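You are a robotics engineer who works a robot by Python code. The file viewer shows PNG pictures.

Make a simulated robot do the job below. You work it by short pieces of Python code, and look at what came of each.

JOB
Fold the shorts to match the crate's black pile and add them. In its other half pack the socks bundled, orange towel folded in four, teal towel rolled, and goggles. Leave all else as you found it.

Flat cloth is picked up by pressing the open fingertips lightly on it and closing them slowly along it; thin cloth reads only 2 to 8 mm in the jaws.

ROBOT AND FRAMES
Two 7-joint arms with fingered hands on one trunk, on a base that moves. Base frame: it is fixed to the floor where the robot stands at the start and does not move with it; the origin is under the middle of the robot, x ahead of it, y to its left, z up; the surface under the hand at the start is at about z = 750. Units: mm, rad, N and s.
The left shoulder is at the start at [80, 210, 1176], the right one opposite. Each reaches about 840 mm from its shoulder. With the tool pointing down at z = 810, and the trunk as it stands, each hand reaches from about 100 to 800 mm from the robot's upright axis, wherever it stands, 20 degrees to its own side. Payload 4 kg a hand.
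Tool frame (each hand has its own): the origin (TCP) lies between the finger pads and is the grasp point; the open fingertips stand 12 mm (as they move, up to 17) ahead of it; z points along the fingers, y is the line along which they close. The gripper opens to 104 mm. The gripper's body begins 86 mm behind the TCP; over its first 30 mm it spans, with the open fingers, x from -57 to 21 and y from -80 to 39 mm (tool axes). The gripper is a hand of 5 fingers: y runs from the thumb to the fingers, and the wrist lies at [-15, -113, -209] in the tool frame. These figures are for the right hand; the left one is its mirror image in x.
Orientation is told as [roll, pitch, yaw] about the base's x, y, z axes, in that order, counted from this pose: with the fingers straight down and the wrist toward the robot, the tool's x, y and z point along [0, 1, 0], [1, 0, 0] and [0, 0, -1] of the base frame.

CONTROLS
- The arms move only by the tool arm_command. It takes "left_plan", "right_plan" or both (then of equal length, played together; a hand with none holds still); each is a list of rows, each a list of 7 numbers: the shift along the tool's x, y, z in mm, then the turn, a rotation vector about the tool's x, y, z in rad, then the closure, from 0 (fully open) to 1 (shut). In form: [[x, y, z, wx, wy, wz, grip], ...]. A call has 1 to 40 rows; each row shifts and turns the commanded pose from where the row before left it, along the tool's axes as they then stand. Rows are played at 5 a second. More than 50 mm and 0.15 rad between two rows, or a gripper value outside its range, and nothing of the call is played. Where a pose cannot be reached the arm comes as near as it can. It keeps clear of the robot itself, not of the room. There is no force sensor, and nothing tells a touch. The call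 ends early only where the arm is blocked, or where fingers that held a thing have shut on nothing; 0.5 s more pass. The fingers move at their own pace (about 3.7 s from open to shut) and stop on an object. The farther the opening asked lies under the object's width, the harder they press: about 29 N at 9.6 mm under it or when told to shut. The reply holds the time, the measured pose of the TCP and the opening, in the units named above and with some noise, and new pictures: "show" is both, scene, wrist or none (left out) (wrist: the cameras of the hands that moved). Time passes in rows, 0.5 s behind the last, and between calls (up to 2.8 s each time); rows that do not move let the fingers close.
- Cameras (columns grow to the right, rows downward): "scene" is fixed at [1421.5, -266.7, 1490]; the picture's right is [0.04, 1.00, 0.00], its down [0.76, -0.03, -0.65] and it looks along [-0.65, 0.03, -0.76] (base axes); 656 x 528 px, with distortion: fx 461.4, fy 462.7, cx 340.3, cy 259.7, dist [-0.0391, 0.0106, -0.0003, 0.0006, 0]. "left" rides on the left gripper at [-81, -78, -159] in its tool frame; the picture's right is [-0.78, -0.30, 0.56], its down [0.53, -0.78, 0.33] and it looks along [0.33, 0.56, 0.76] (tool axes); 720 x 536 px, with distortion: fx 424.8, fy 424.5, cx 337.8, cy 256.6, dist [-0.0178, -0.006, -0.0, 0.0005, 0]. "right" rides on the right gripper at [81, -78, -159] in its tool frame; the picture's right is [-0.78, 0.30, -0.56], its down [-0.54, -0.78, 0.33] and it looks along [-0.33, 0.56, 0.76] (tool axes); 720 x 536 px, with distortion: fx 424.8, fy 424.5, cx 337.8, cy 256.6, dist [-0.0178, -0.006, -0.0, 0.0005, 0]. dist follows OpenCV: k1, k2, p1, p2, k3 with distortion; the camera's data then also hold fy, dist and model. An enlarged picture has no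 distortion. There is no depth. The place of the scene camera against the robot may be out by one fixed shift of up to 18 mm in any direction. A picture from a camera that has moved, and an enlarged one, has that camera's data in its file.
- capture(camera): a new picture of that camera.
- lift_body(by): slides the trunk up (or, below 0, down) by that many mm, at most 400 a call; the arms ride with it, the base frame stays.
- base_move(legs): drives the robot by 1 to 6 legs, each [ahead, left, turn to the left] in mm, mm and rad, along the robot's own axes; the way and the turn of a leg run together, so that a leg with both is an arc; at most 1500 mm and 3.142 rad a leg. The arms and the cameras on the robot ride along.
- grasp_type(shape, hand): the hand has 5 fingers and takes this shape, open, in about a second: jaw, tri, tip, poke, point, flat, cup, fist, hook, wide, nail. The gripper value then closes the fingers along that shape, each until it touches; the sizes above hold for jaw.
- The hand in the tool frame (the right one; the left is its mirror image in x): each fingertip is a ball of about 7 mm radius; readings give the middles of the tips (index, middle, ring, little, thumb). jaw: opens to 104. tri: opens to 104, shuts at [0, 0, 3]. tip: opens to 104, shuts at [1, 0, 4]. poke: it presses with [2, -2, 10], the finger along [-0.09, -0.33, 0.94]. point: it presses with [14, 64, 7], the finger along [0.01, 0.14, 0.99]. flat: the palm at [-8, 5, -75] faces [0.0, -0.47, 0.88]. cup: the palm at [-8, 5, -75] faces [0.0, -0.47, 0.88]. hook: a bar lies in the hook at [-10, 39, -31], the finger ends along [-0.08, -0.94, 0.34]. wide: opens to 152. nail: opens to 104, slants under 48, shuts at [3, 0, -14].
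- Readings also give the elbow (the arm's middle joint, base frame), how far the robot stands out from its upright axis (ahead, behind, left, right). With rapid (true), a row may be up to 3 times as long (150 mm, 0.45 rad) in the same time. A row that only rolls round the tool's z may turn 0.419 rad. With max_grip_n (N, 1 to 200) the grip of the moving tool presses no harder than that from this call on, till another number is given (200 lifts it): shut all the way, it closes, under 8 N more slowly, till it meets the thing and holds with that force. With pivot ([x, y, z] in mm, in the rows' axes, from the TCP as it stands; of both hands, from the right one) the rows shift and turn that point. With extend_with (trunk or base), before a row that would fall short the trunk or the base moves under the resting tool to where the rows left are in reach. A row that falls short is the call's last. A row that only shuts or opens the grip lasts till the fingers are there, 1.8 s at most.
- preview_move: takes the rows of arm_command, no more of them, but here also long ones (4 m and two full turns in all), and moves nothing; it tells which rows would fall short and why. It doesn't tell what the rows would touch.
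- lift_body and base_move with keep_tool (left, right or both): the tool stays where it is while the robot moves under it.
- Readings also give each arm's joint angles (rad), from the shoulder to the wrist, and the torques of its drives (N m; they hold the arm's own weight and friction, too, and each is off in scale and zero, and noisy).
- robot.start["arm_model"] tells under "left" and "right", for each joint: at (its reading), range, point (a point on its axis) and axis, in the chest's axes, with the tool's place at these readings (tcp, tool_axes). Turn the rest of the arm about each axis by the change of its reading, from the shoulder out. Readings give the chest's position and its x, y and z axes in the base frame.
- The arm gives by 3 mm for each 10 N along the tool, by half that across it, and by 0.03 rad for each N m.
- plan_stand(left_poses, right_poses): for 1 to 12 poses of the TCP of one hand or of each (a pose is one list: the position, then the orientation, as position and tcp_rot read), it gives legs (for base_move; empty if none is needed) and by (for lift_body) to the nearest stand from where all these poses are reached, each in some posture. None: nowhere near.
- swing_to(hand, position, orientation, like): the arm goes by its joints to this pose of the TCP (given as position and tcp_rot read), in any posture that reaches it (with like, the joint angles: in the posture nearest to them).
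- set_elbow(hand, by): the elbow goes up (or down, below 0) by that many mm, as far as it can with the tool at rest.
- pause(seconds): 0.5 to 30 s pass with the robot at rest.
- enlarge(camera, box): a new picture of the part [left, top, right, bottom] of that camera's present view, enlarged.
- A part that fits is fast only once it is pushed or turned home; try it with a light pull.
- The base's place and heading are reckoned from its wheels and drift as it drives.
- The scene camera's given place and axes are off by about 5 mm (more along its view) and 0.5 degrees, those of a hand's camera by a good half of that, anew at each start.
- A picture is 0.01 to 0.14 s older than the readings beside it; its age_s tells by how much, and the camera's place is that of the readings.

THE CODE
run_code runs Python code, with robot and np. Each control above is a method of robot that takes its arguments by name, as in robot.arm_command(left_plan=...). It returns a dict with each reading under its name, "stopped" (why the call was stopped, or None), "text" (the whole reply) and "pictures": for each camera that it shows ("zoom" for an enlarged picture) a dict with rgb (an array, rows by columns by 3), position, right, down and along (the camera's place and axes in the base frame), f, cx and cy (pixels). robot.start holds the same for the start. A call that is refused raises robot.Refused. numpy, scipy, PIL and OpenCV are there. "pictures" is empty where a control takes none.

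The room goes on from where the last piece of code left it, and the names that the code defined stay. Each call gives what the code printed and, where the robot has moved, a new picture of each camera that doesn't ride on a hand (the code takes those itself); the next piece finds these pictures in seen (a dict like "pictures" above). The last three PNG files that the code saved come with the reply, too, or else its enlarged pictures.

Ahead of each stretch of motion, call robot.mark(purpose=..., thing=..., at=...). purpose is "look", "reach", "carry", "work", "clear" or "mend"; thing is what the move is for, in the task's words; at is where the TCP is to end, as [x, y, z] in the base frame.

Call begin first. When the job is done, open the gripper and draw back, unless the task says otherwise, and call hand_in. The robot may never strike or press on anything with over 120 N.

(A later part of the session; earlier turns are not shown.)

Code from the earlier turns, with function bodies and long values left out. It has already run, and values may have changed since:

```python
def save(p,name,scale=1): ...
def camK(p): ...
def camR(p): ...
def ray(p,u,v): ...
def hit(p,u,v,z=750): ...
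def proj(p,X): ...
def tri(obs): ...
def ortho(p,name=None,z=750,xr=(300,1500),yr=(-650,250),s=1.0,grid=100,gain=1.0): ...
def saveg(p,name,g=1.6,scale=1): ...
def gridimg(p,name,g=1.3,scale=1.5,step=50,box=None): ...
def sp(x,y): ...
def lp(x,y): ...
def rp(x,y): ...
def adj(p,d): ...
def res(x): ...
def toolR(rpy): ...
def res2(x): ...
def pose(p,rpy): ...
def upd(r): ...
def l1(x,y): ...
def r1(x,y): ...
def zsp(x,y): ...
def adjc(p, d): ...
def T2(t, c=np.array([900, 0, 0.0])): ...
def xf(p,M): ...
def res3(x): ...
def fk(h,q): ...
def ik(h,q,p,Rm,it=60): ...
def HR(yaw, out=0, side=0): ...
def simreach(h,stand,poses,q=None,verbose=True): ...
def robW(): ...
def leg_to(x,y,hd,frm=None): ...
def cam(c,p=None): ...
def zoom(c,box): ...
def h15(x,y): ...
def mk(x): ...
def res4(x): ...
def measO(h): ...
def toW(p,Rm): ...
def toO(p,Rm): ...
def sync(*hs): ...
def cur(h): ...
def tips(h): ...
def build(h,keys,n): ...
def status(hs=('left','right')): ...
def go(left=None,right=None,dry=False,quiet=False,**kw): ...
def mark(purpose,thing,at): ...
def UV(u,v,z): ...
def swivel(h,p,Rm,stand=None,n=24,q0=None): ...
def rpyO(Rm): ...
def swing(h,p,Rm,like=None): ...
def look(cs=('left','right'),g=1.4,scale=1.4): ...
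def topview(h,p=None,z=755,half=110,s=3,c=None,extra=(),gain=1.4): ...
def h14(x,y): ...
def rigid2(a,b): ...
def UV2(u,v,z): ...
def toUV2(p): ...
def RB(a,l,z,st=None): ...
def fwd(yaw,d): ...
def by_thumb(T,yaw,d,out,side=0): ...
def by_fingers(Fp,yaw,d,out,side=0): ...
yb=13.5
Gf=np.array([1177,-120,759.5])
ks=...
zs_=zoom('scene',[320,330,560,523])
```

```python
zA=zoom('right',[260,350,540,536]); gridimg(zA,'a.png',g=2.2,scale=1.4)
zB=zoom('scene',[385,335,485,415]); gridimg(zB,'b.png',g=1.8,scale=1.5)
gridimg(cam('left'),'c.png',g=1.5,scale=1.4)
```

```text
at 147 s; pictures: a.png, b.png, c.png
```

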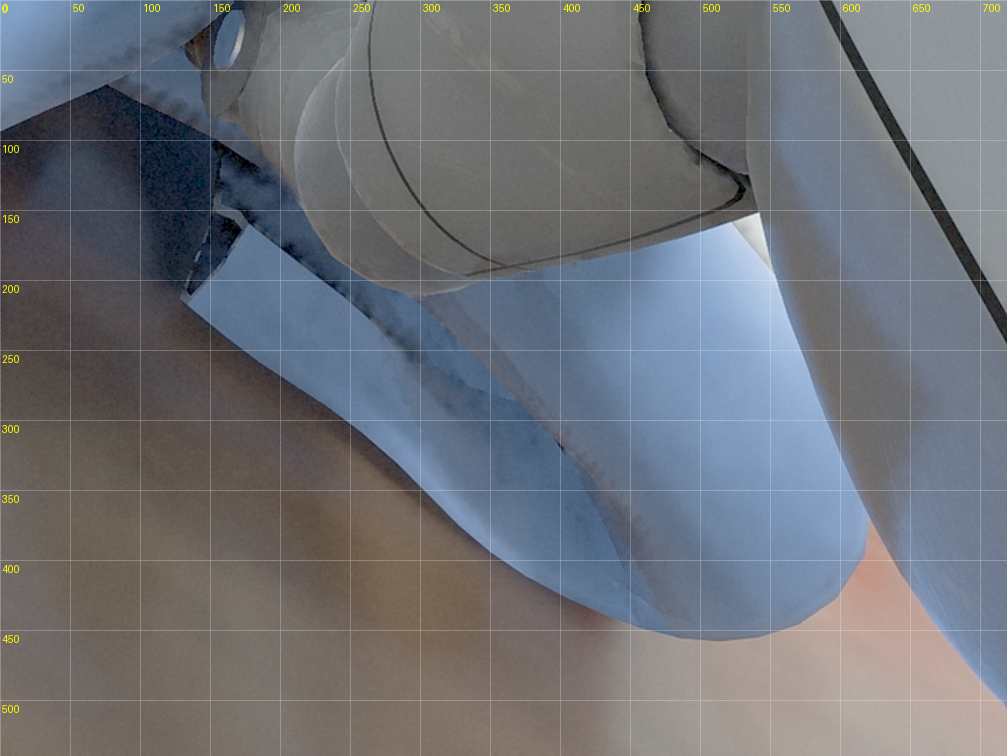

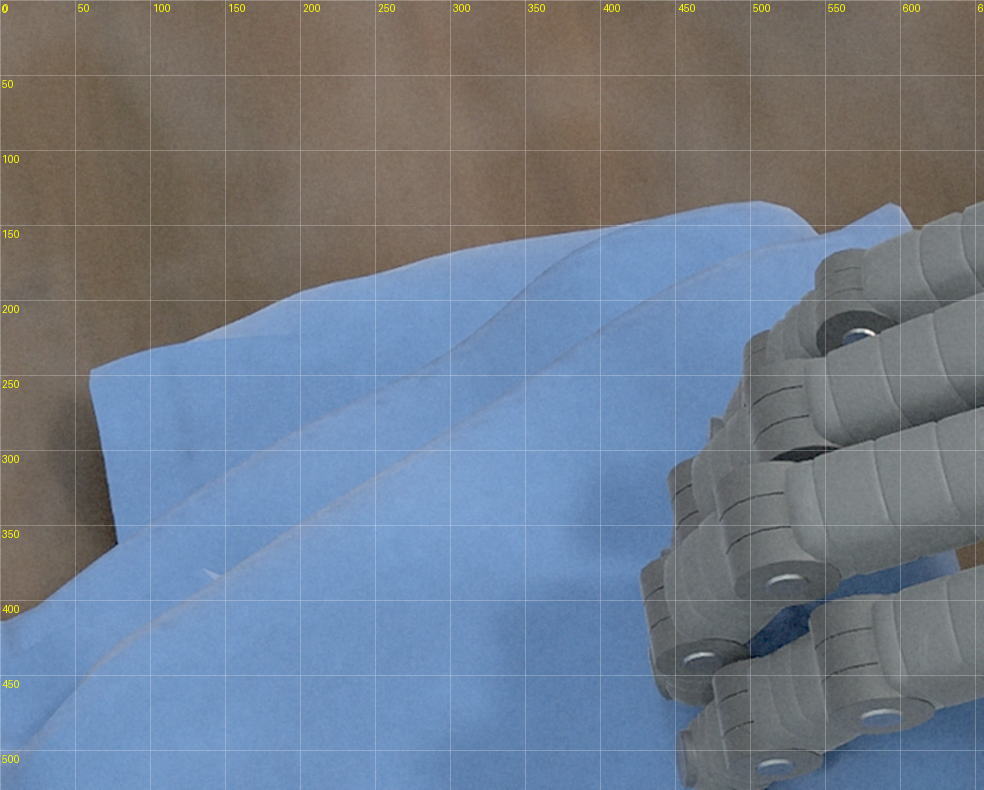

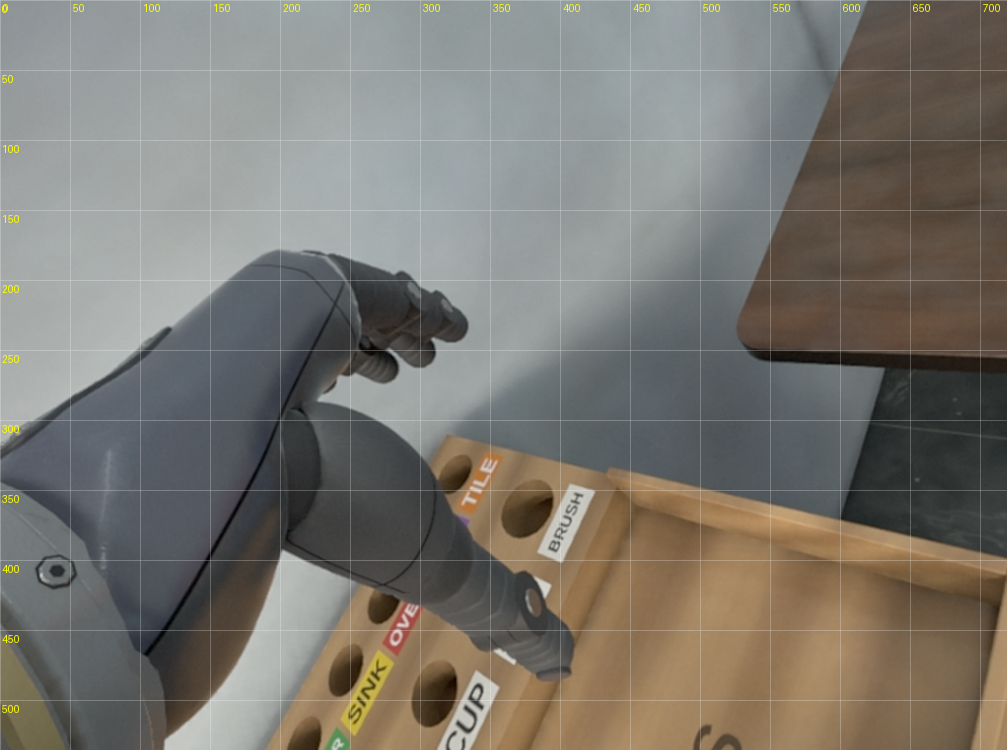

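```python
for n,uv in dict(tip=(183,297),tip2=(245,225),edge=(400,455),edge2=(600,610),lobe=(720,640),hem=(110,85),hem2=(220,145)).items(): print(n,[hit(zA,*h14(*uv),z).round() for z in (752,762,780)])
ortho(zs_,'a.png',z=765,xr=(1000,1280),yr=(-250,30),s=3,gain=1.6,grid=50)
```

```text
tip [array([1123.,  -59.,  752.]), array([1132.,  -44.,  762.]), array([1148.,  -17.,  780.])]
tip2 [array([1110.,  -82.,  752.]), array([1120.,  -65.,  762.]), array([1138.,  -33.,  780.])]
edge [array([1088.,  -51.,  752.]), array([1101.,  -37.,  762.]), array([1123.,  -11.,  780.])]
edge2 [array([1056.,  -42.,  752.]), array([1072.,  -28.,  762.]), array([1099.,   -4.,  780.])]
lobe [array([1030.,  -48.,  752.]), array([1048.,  -34.,  762.]), array([1080.,   -9.,  780.])]
hem [array([1134.,  -98.,  752.]), array([1141.,  -79.,  762.]), array([1155.,  -45.,  780.])]
hem2 [array([1113.,  -99.,  752.]), array([1122.,  -80.,  762.]), array([1140.,  -46.,  780.])]
at 147 s; pictures: a.png
```

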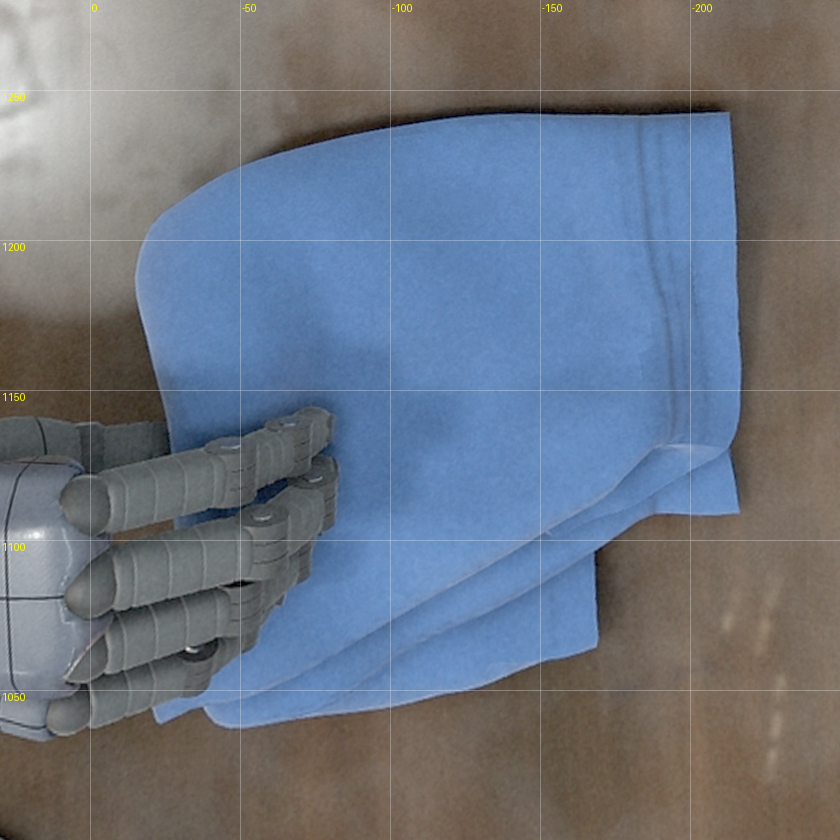

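```python
mark('mend','shorts',[1270,-20,790])
ks=[(7,[1150,-75,862],HR(-88,35,12),None)]
go(right=ks,dry=True)
r=go(right=ks)
V=look(('right',),g=2); zs_=zoom('scene',[320,300,560,493]); saveg(zs_,'a.png',1.6,1.5)
```

```text
right max step 10.7 rot 0.035
every row is in reach
right fingertips at the last pose, as now bent (base frame): [[1178.0, -75.0, 868.0], [1164.0, -76.0, 865.0], [1148.0, -72.0, 861.0], [1131.0, -65.0, 868.0], [1174.0, -58.0, 859.0]]
right model: max err 0.3 lowest elbow [829. 217. 876.] last elbow [829. 217. 876.] q [-0.04  0.01 -0.42  1.78 -1.16 -1.29  1.45]
right at [1148.4  -74.7  862.3] off [-1.6  0.3  0.3] rot off [ 0.2  0.3 -0.1] open 9.6 elbow [827. 216. 876.] q [-0.04  0.01 -0.42  1.8  -1.16 -1.29  1.44] tq [0.0, 5.81, -0.35, 8.62, -1.05, 0.66, 0.05]
   tips [[3.3, 13.7, 4.2], [-12.2, 14.9, 4.1], [-27.8, 10.1, 1.3], [-42.5, 9.5, -11.9], [-3.0, -4.6, -0.8]] low z [860.3 857.8 854.2 861.5 852.8]
t 149.4 chest z 1175.8
at 150 s; pictures: scene, v_right.png, a.png
```

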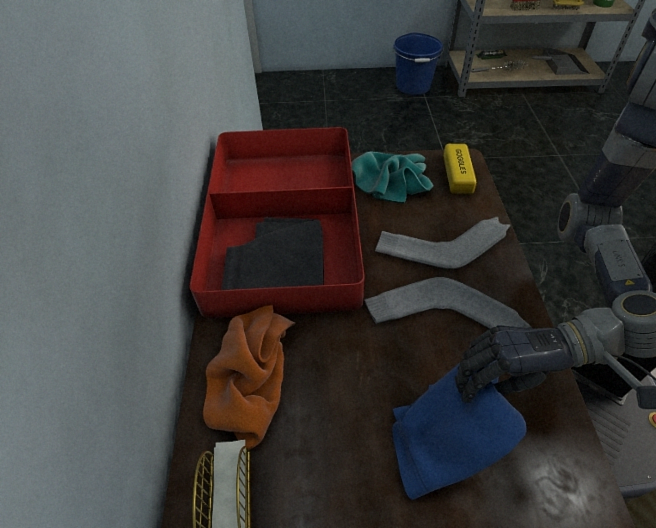

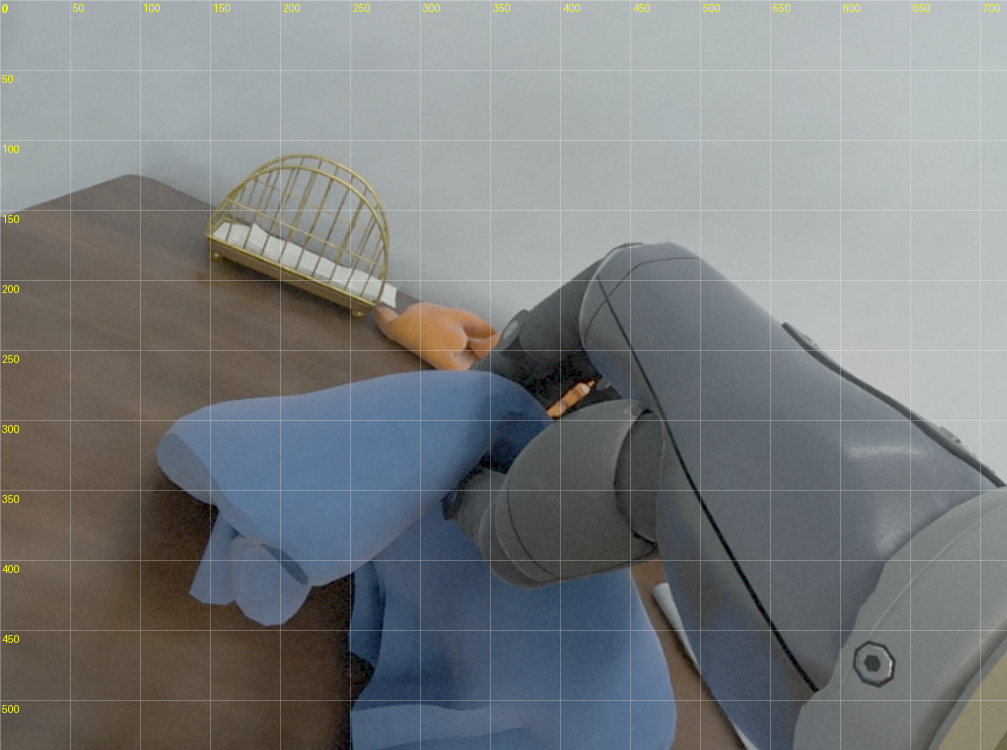

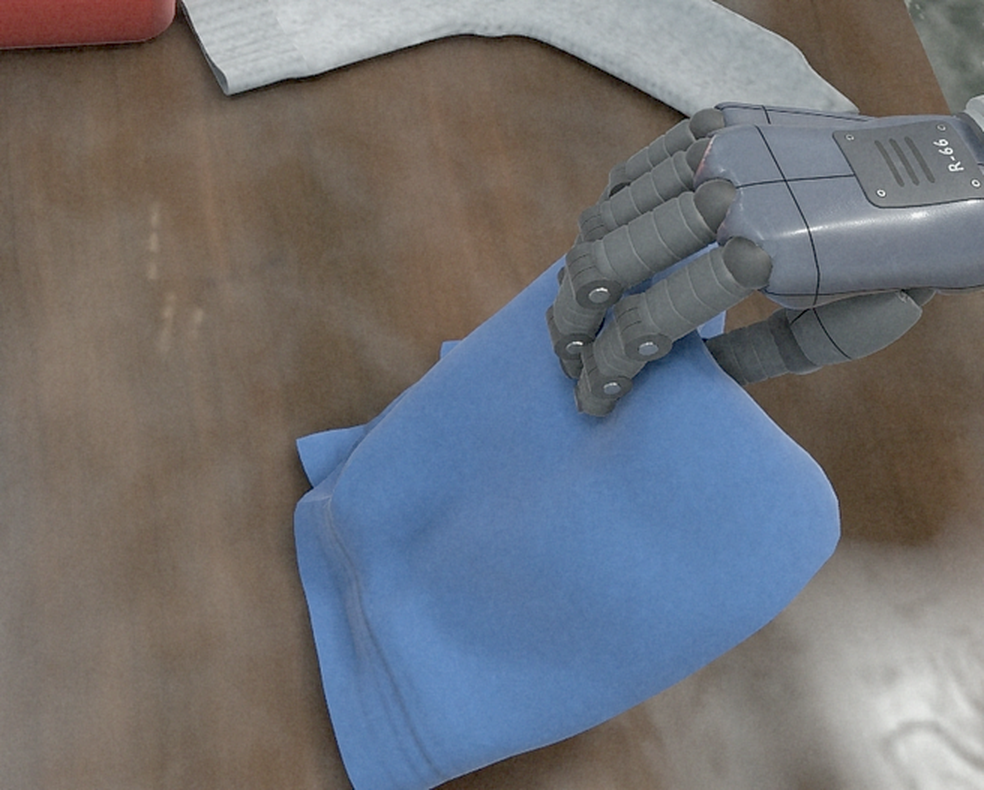

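```python
ks=[(3,[1165,-72,856],HR(-88,46,14),None),(9,[1235,-55,832],HR(-88,48,14),None),(15,[1295,-5,800],HR(-88,44,6),None)]
go(right=ks,dry=True)
r=go(right=ks)
V=look(('right',),g=2); zs_=zoom('scene',[380,370,580,528]); saveg(zs_,'a.png',1.6,1.5)
```

```text
right max step 15.4 rot 0.065
every row is in reach
right fingertips at the last pose, as now bent (base frame): [[1322.0, 1.0, 807.0], [1307.0, -1.0, 806.0], [1291.0, 4.0, 803.0], [1274.0, 12.0, 811.0], [1316.0, 16.0, 797.0]]
right model: max err 0.3 lowest elbow [841. 206. 876.] last elbow [971. 169. 907.] q [-0.48  0.51 -0.53  0.92 -1.14 -1.64  1.88]
right at [1293.7   -4.7  800.1] off [-1.3  0.3  0.1] rot off [-0.   0.1 -0.2] open 9.5 elbow [970. 165. 906.] q [-0.46  0.52 -0.56  0.94 -1.12 -1.67  1.88] tq [0.6, 10.24, 0.69, 8.05, -0.92, -0.25, -0.01]
   tips [[2.8, 15.1, 3.3], [-12.2, 14.9, 4.1], [-27.8, 10.1, 1.3], [-42.5, 9.5, -11.9], [-1.6, -4.1, -0.1]] low z [801.5 799.2 796.3 803.8 790.2]
t 155.7 chest z 1175.5
at 156 s; pictures: scene, v_right.png, a.png
```

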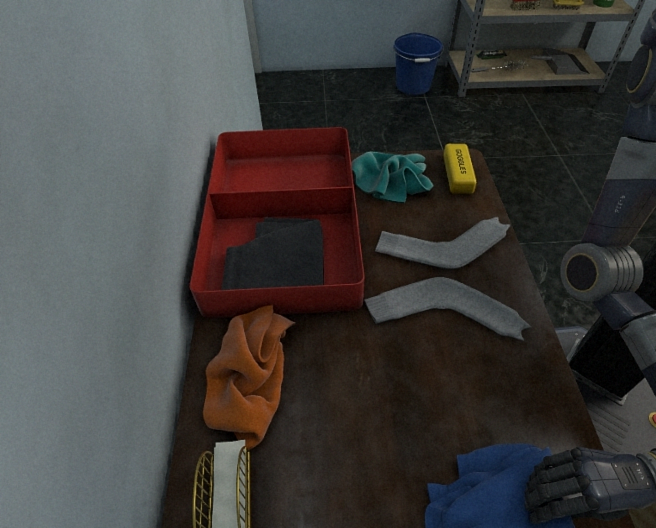

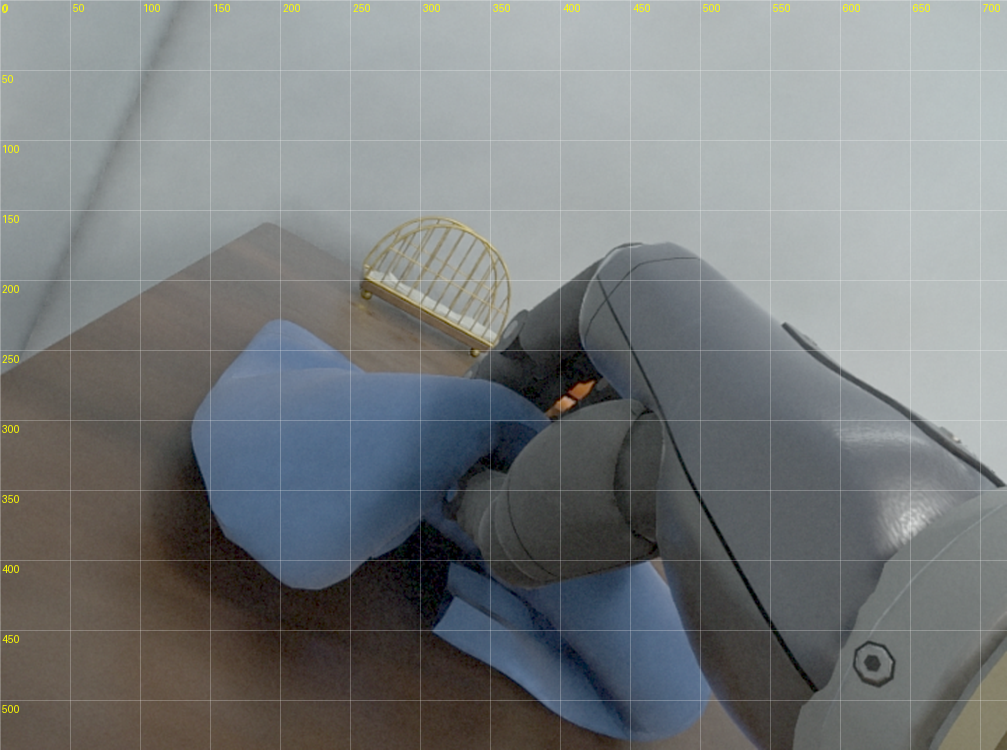

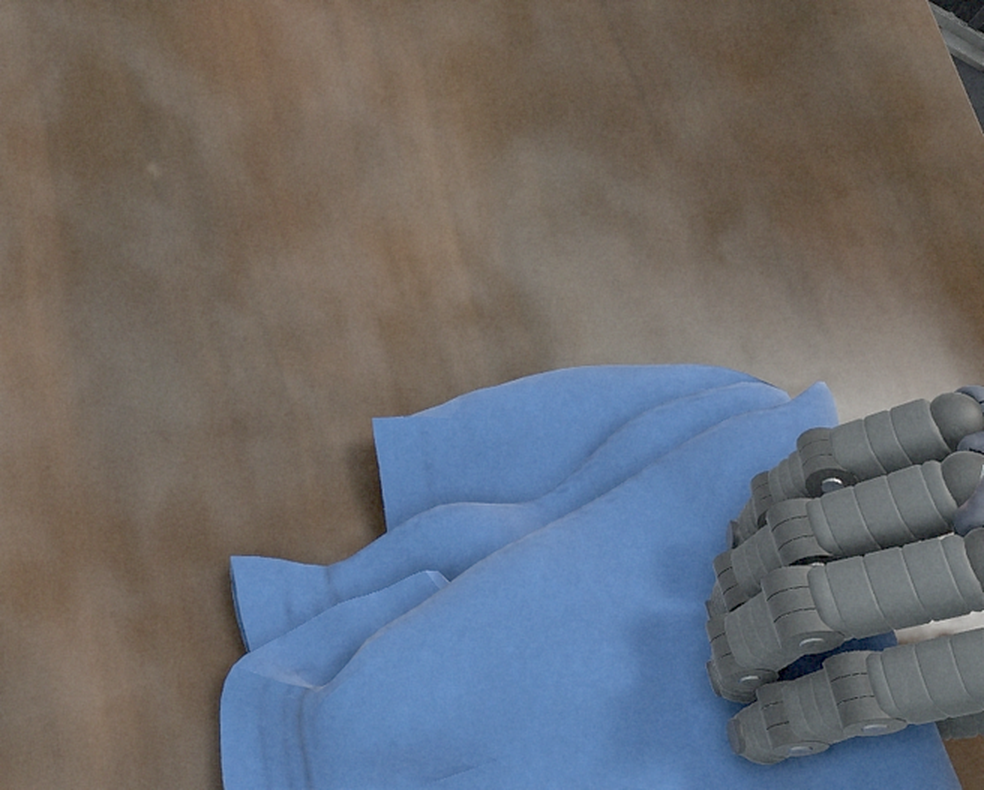

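```python
mark('mend','shorts',[1165,-90,785])
ks=[(7,[1230,40,905],HR(-88,25,0),None),(11,[1170,75,915],HR(-88,12,0),None),(15,[1165,25,858],HR(-88,-5),None),(20,[1165,-45,802],HR(-88,-22),None),(24,[1165,-95,786],HR(-88,-32),None)]
go(right=ks,dry=True)
```

```text
right max step 24.9 rot 0.074
every row is in reach
right fingertips at the last pose, as now bent (base frame): [[1195.0, -91.0, 775.0], [1180.0, -92.0, 775.0], [1164.0, -90.0, 780.0], [1149.0, -98.0, 791.0], [1189.0, -77.0, 788.0]]
right model: max err 0.0 lowest elbow [932. 226. 888.] last elbow [1016.  145.  938.] q [-0.29  0.71  0.63  1.21 -0.45 -1.72  0.47]
at 157 s; pictures: scene
```

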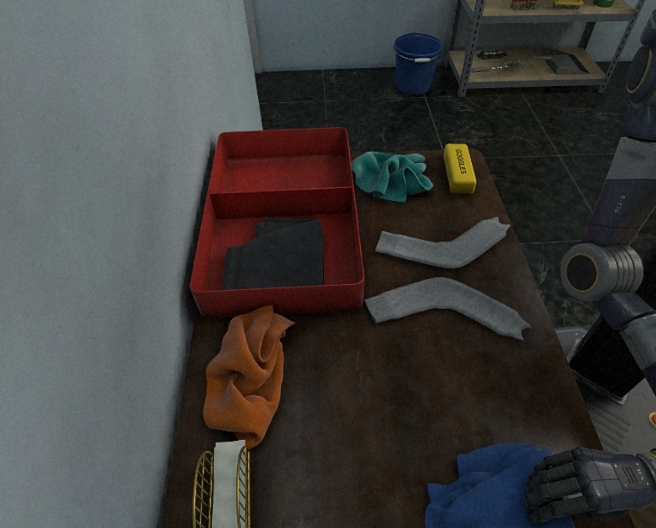

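```python
ks=[(7,[1235,50,905],HR(-88,25,0),None),(11,[1172,85,905],HR(-88,10,0),None),(15,[1165,35,870],HR(-88,-5),None),(20,[1165,-35,822],HR(-88,-22),None),(25,[1165,-105,786],HR(-88,-32),None)]
r=go(right=ks)
V=look(('right',),g=1.6); zs_=zoom('scene',[370,330,610,523]); saveg(zs_,'a.png',1.6,1.5)
```

```text
right at [1163.4 -104.4  785.9] off [-1.6  0.6 -0.1] rot off [ 0.1 -0.1 -0. ] open 6.6 elbow [1007.  132.  936.] q [-0.22  0.7   0.55  1.2  -0.39 -1.73  0.49] tq [0.04, 10.74, -2.43, 7.82, -0.11, 0.47, 0.05]
   tips [[1.3, 13.5, 3.5], [-11.9, 13.4, 4.8], [-27.8, 8.2, 0.5], [-43.5, 7.7, -11.8], [-2.9, -6.3, 1.4]] low z [768.8 767.7 774.1 784.7 781.1]
t 164.3 chest z 1176.1
at 165 s; pictures: scene, v_right.png, a.png
```

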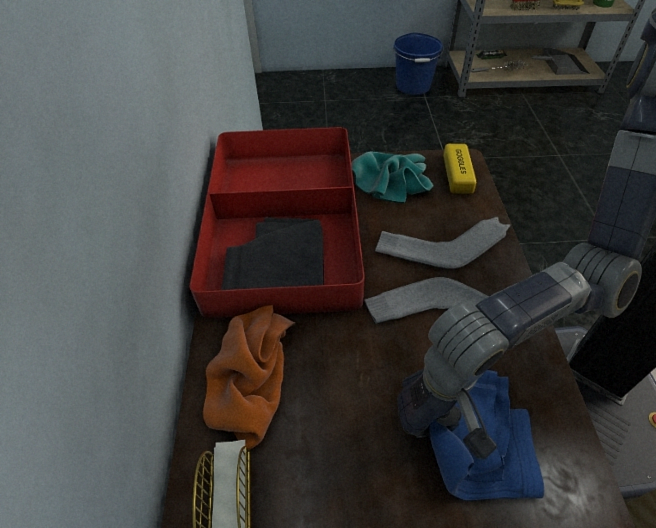

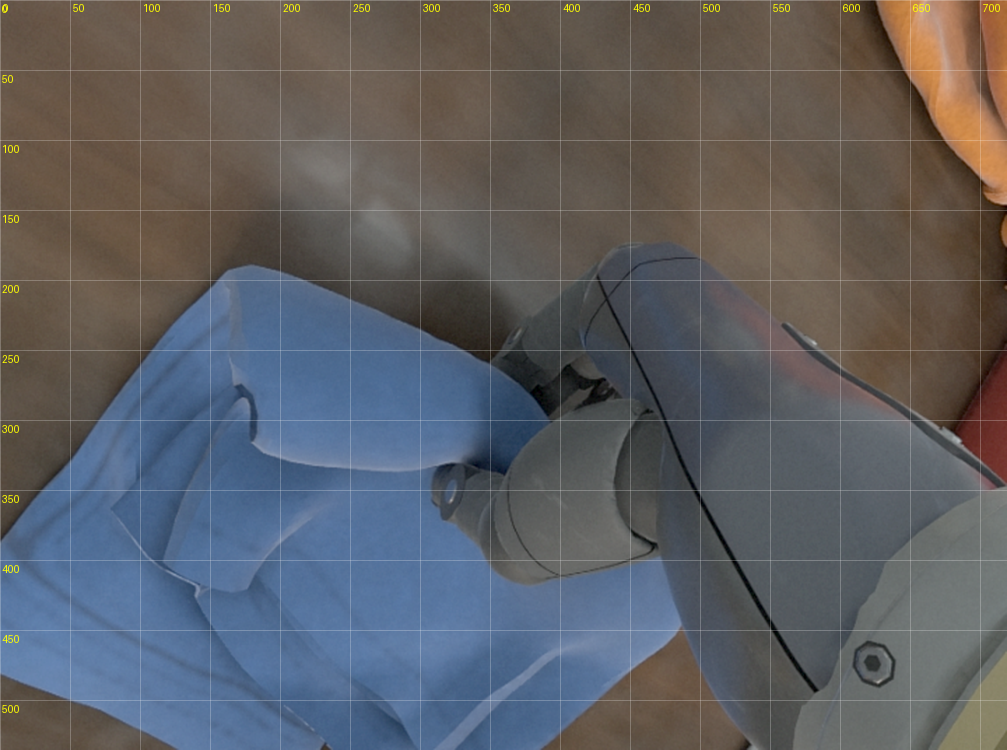

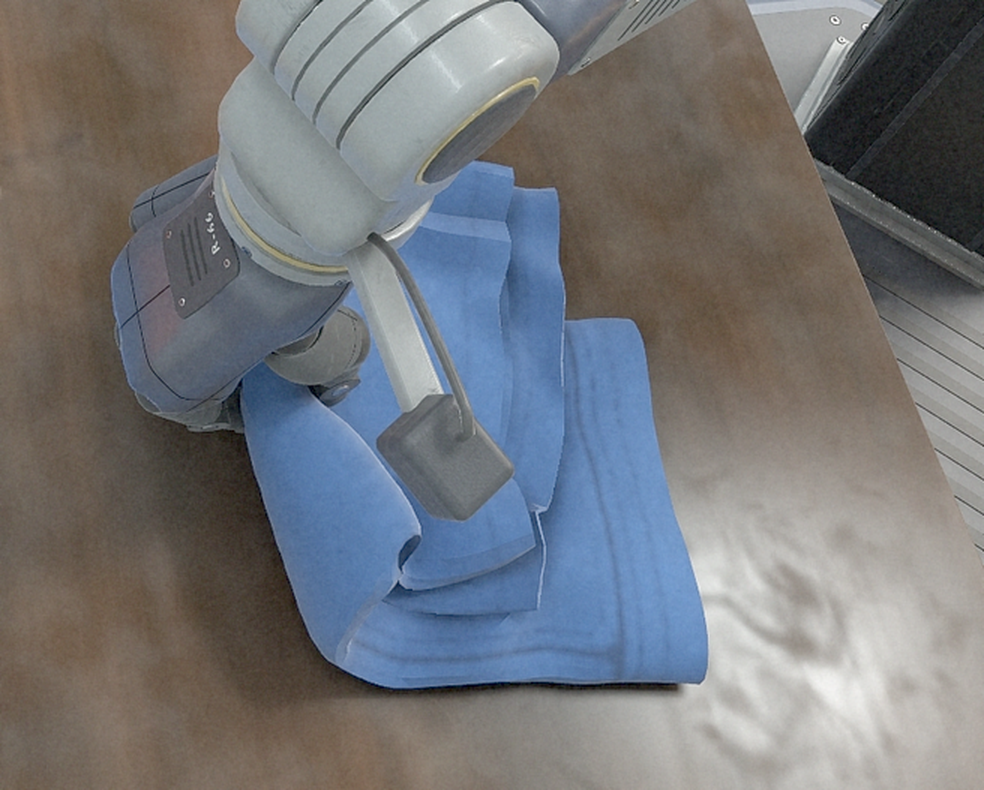

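```python
T=np.array([1165,-99,781.])
ks=[(t,*by_thumb(T+[0,dy,dz],-88,d,o)) for t,d,o,dy,dz in((4,36,-18,0,-4),(8,56,-6,-8,-7),(14,70,0,-55,-7))]
ks+=[(19,[1150,-150,880],HR(-88,10),.6)]
go(right=ks,dry=True)
r=go(right=ks)
V=look(('right',),g=1.6); zs_=zoom('scene',[370,330,610,523]); saveg(zs_,'a.png',1.6,1.5)
ortho(zs_,'b.png',z=762,xr=(1020,1300),yr=(-220,80),s=3,gain=1.6,grid=50)
```

```text
right max step 33.0 rot 0.061
every row is in reach
right fingertips at the last pose, as now bent (base frame): [[1180.0, -149.0, 878.0], [1167.0, -150.0, 878.0], [1151.0, -146.0, 880.0], [1136.0, -144.0, 893.0], [1175.0, -130.0, 878.0]]
right model: max err 0.3 lowest elbow [957. 179. 900.] last elbow [957. 179. 900.] q [-0.37  0.46  0.37  1.67 -0.71 -1.44  0.63]
right at [1148.9 -149.2  880.6] off [-1.1  0.8  0.6] rot off [-0.  -0.1  0.2] open 41.1 elbow [953. 177. 898.] q [-0.37  0.45  0.36  1.69 -0.7  -1.45  0.63] tq [0.56, 9.07, -1.68, 7.09, -0.39, 1.12, 0.0]
   tips [[6.5, 28.0, 3.9], [-11.2, 27.3, 3.9], [-28.3, 27.4, 0.3], [-42.8, 31.5, -12.7], [-0.1, -27.9, 3.0]] low z [874.6 874.5 878.  891.5 865.8]
t 171.6 chest z 1176.1
at 172 s; pictures: scene, v_right.png, a.png, b.png
```

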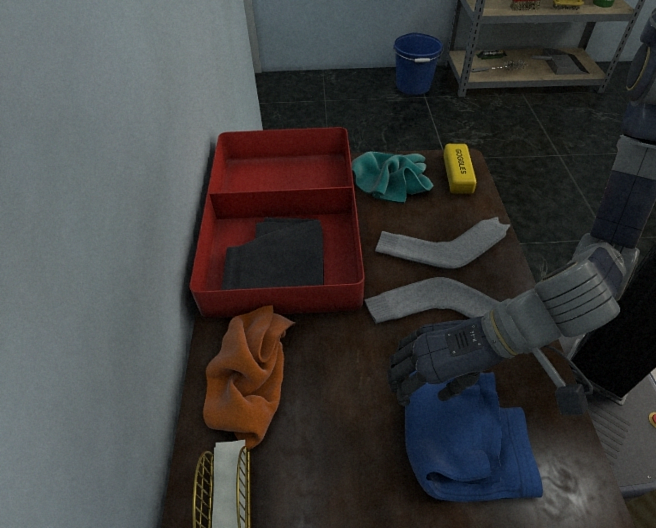

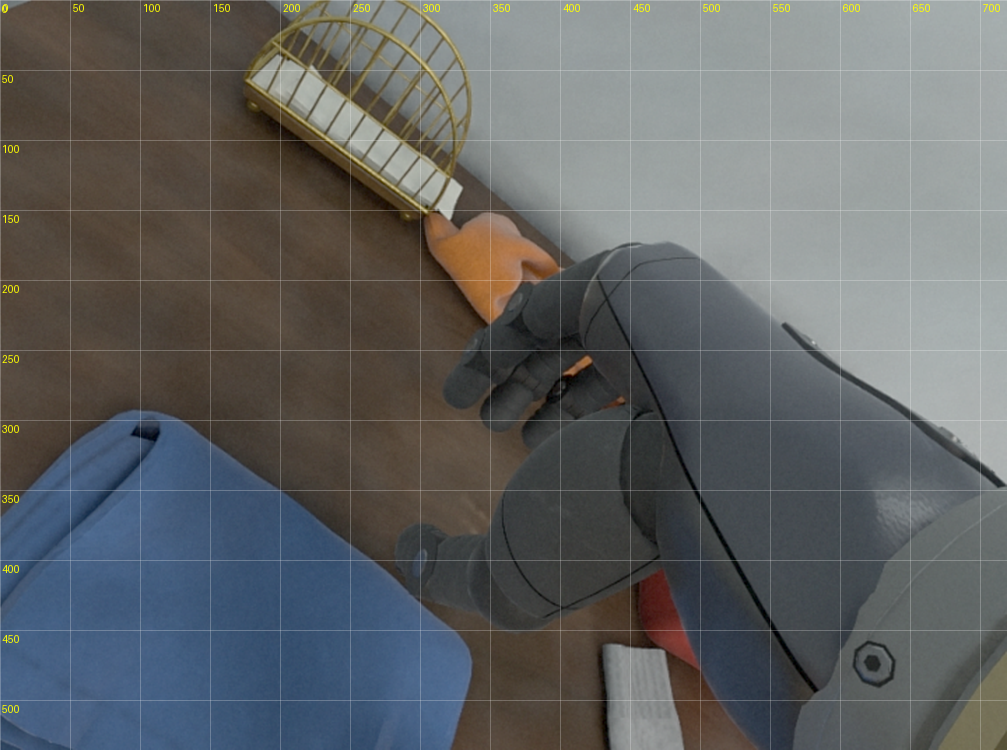

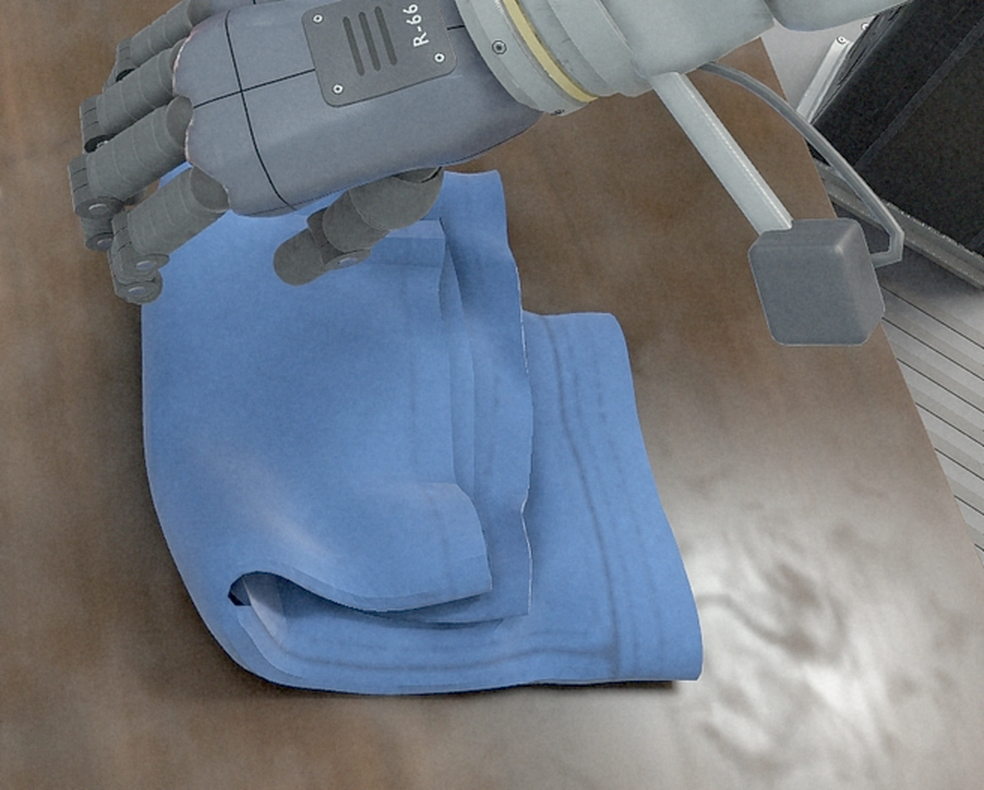

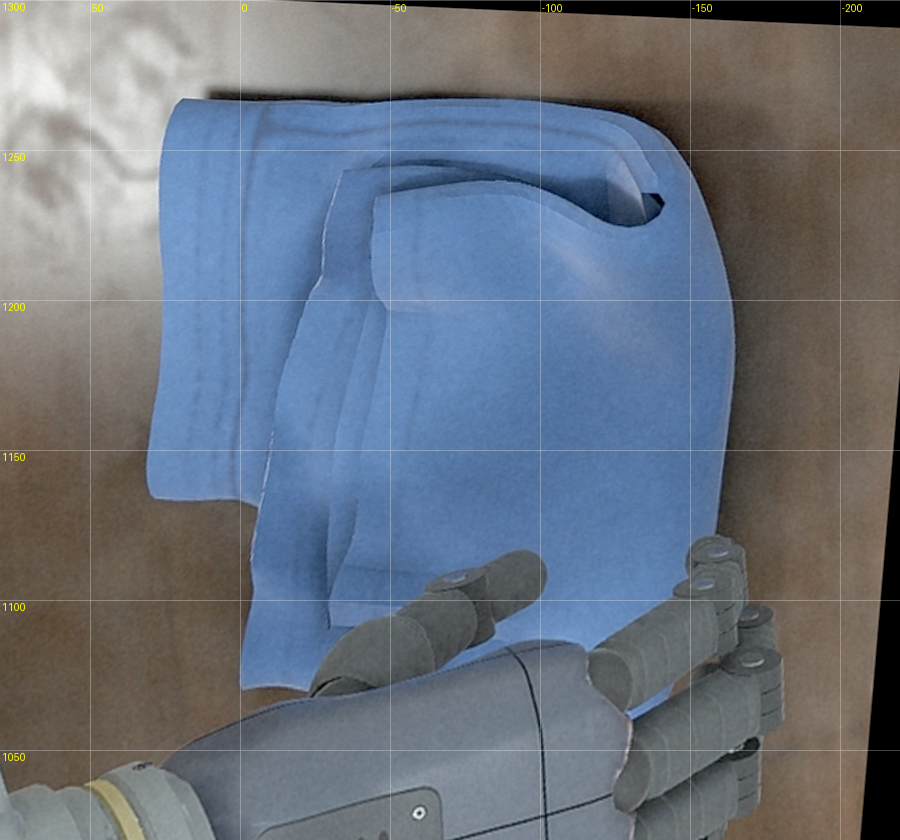

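```python
T=np.array([1170,-98,757.5+7]); yc=-90
a=by_thumb(T,yc,92,-6.2)
mark('reach','shorts',a[0])
r=go(right=[(6,a[0]+[0,0,45],a[1],a[2]),(8,a[0]+[0,0,18],None,None),(11,a[0],None,None)])
ks=[(t,*by_thumb(T,yc,d,o)) for t,d,o in((3,78,-7.4),(6,62,-9.4),(9,46,-12.5),(12,32,-15))]
a=ks[-1]; ks+=[(15,a[1]+[0,3,2],None,1.0),(17,None,None,None)]
r=go(right=ks,max_grip_n=12)
V=look(('right',),g=1.6); zs_=zoom('scene',[370,330,610,523]); saveg(zs_,'a.png',1.6,1.5)
```

```text
right at [1168.9 -144.4  766.2] off [-1.1 -0.4  3.7] rot off [-0.3  0.2  0.1] open 78.5 elbow [968. 169. 905.] q [-0.34  0.51  0.46  1.32 -0.57 -1.36  0.71] tq [-0.11, 7.26, -1.35, 4.87, -0.02, 0.47, 0.05]
   tips [[5.4, 46.2, 4.9], [-10.5, 46.1, 4.7], [-28.7, 47.3, 0.3], [-42.2, 46.5, -14.7], [-0.1, -47.4, 3.2]] low z [749.6 749.8 754.2 769.2 760.9]
t 175.1 chest z 1176.3
right at [1169.1 -111.3  766.6] off [-0.9 -0.1  1.3] rot off [ 0.1 -0.1  0. ] open 22.7 elbow [974. 169. 908.] q [-0.35  0.53  0.49  1.35 -0.48 -1.51  0.66] tq [0.13, 8.37, -1.92, 6.81, -0.07, 0.32, 0.01]
   tips [[5.9, 17.1, 4.2], [-11.2, 17.0, 3.0], [-29.0, 15.8, 1.1], [-41.5, 16.4, -11.2], [2.1, -9.0, -0.9]] low z [751.1 752.2 754.4 766.1 762.8]
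t 178.7 chest z 1176.2
at 180 s; pictures: scene, v_right.png, a.png
```

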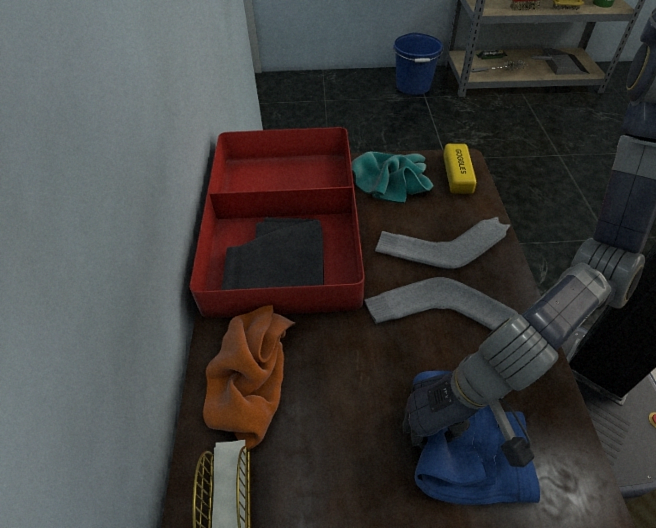

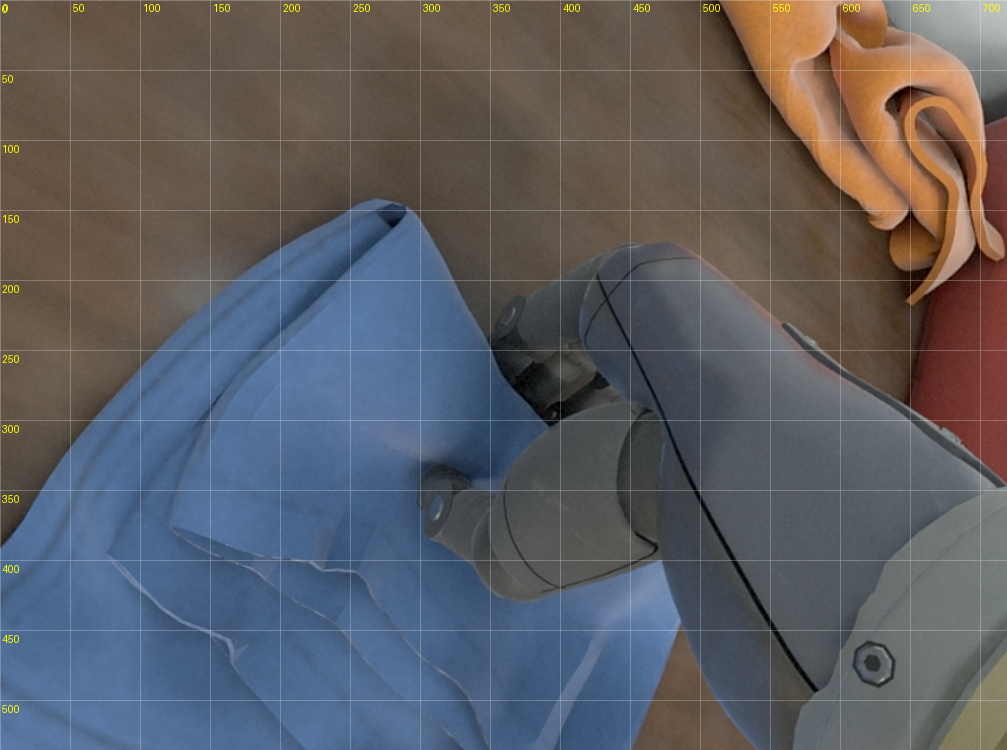

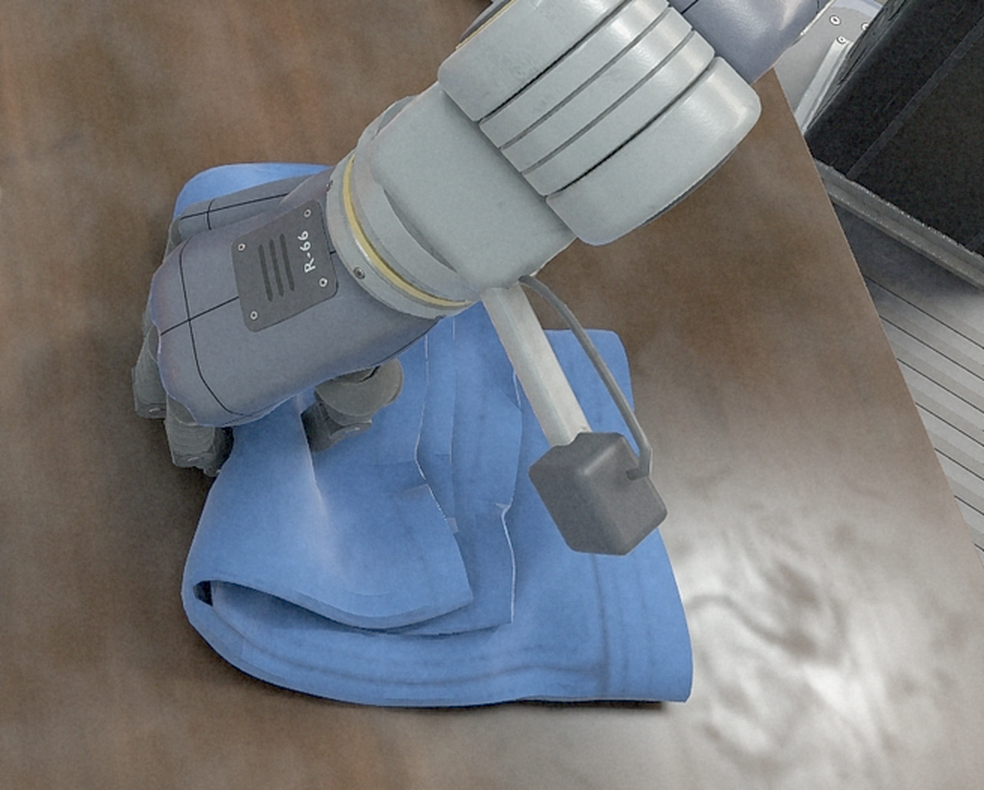

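```python
mark('carry','shorts',[805,-335,805])
ks=[(3,[1168,-100,810],HR(yc,-10),None),(8,[1140,-105,935],HR(yc,5),None),(12,[1060,-210,1000],HR(yc,12),None)]
r=go(right=ks)
V=look(('right',),g=1.6); zs_=zoom('scene',[300,200,540,393]); saveg(zs_,'a.png',1.6,1.5)
```

```text
right at [1058.4 -210.3 1000.6] off [-1.6 -0.3  0.6] rot off [0.3 0.2 0. ] open 17.2 elbow [1001.  114.  938.] q [-0.13  0.72  0.42  1.84 -0.66 -1.63  0.18] tq [0.05, 9.8, -3.1, 5.81, -0.22, 1.86, 0.03]
   tips [[5.5, 14.6, 3.5], [-10.1, 15.7, 3.3], [-27.2, 12.7, 1.2], [-43.2, 13.7, -12.0], [2.4, -8.9, 0.8]] low z [ 993.1  993.6  995.1 1008.3  991. ]
t 182.7 chest z 1175.2
at 183 s; pictures: scene, v_right.png, a.png
```

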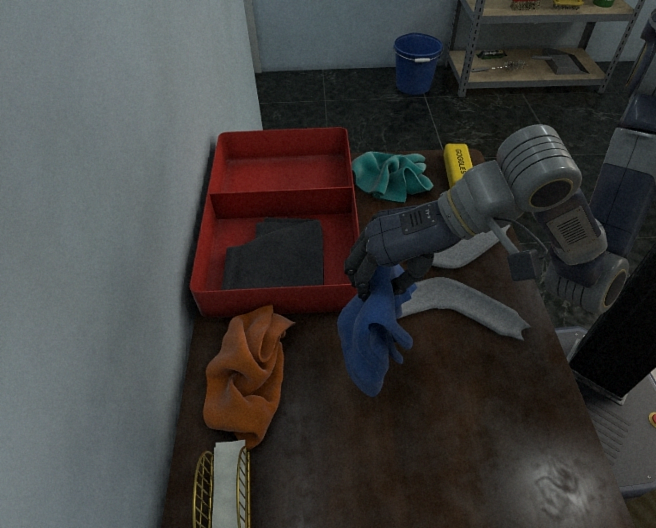

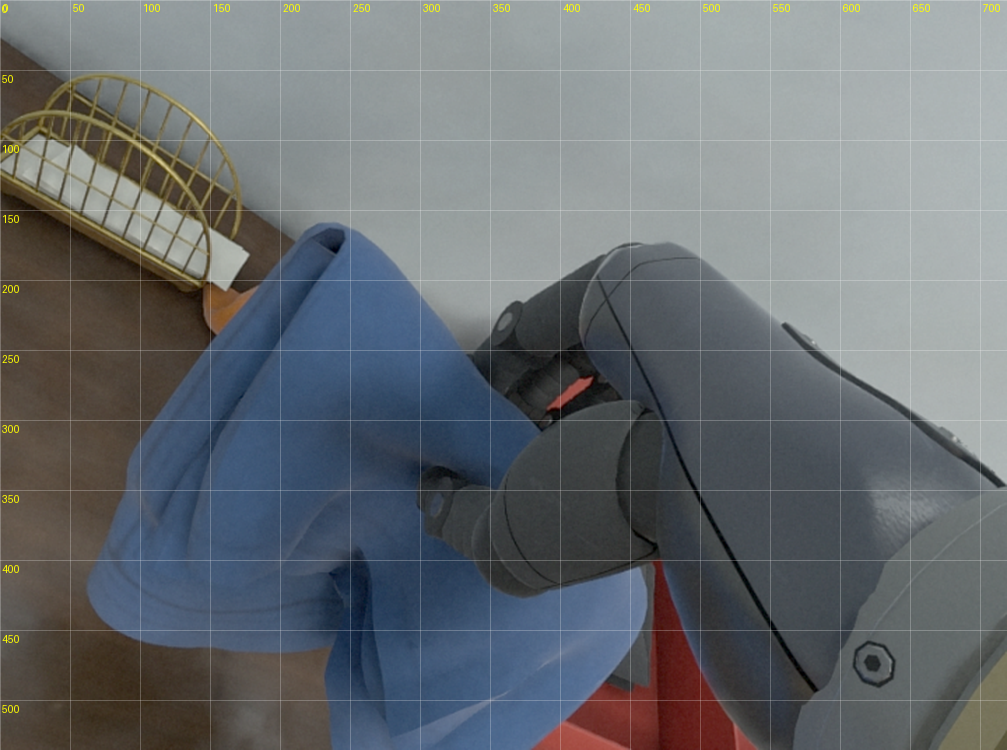

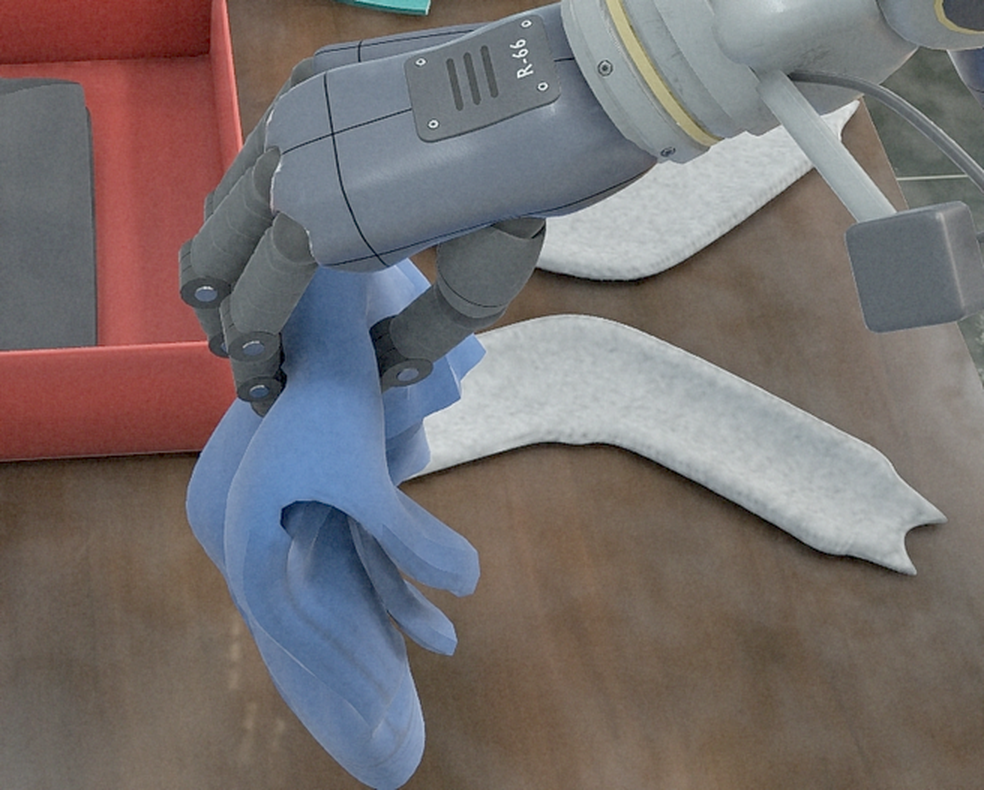

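```python
ks=[(5,[930,-330,1005],HR(yc,32),None),(10,[805,-410,985],HR(yc,52),None),(13,[803,-420,940],None,None)]
go(right=ks,dry=True)
r=go(right=ks)
V=look(('right',),g=1.6); zs_=zoom('scene',[170,120,400,305]); saveg(zs_,'a.png',1.6,1.5)
```

```text
right max step 38.2 rot 0.070
every row is in reach
right fingertips at the last pose, as now bent (base frame): [[846.0, -429.0, 949.0], [829.0, -429.0, 950.0], [813.0, -426.0, 950.0], [797.0, -417.0, 959.0], [841.0, -412.0, 932.0]]
right model: max err 0.1 lowest elbow [866.  94. 901.] last elbow [866.  94. 901.] q [ 0.72  0.47  0.38  1.33  0.72 -0.34 -0.87]
right at [ 800.5 -420.7  939.7] off [-2.5 -0.7 -0.3] rot off [0.1 0.1 0.2] open 17.1 elbow [863.  94. 899.] q [ 0.74  0.47  0.36  1.34  0.72 -0.35 -0.86] tq [-0.03, 11.19, -0.8, 10.51, 0.27, 1.44, 0.05]
   tips [[5.5, 14.6, 3.5], [-10.1, 15.7, 3.3], [-27.2, 12.7, 1.2], [-43.2, 13.7, -12.0], [0.5, -9.2, 0.9]] low z [942.  943.  942.  950.9 924.9]
t 189.6 chest z 1175.2
at 190 s; pictures: scene, v_right.png, a.png
```

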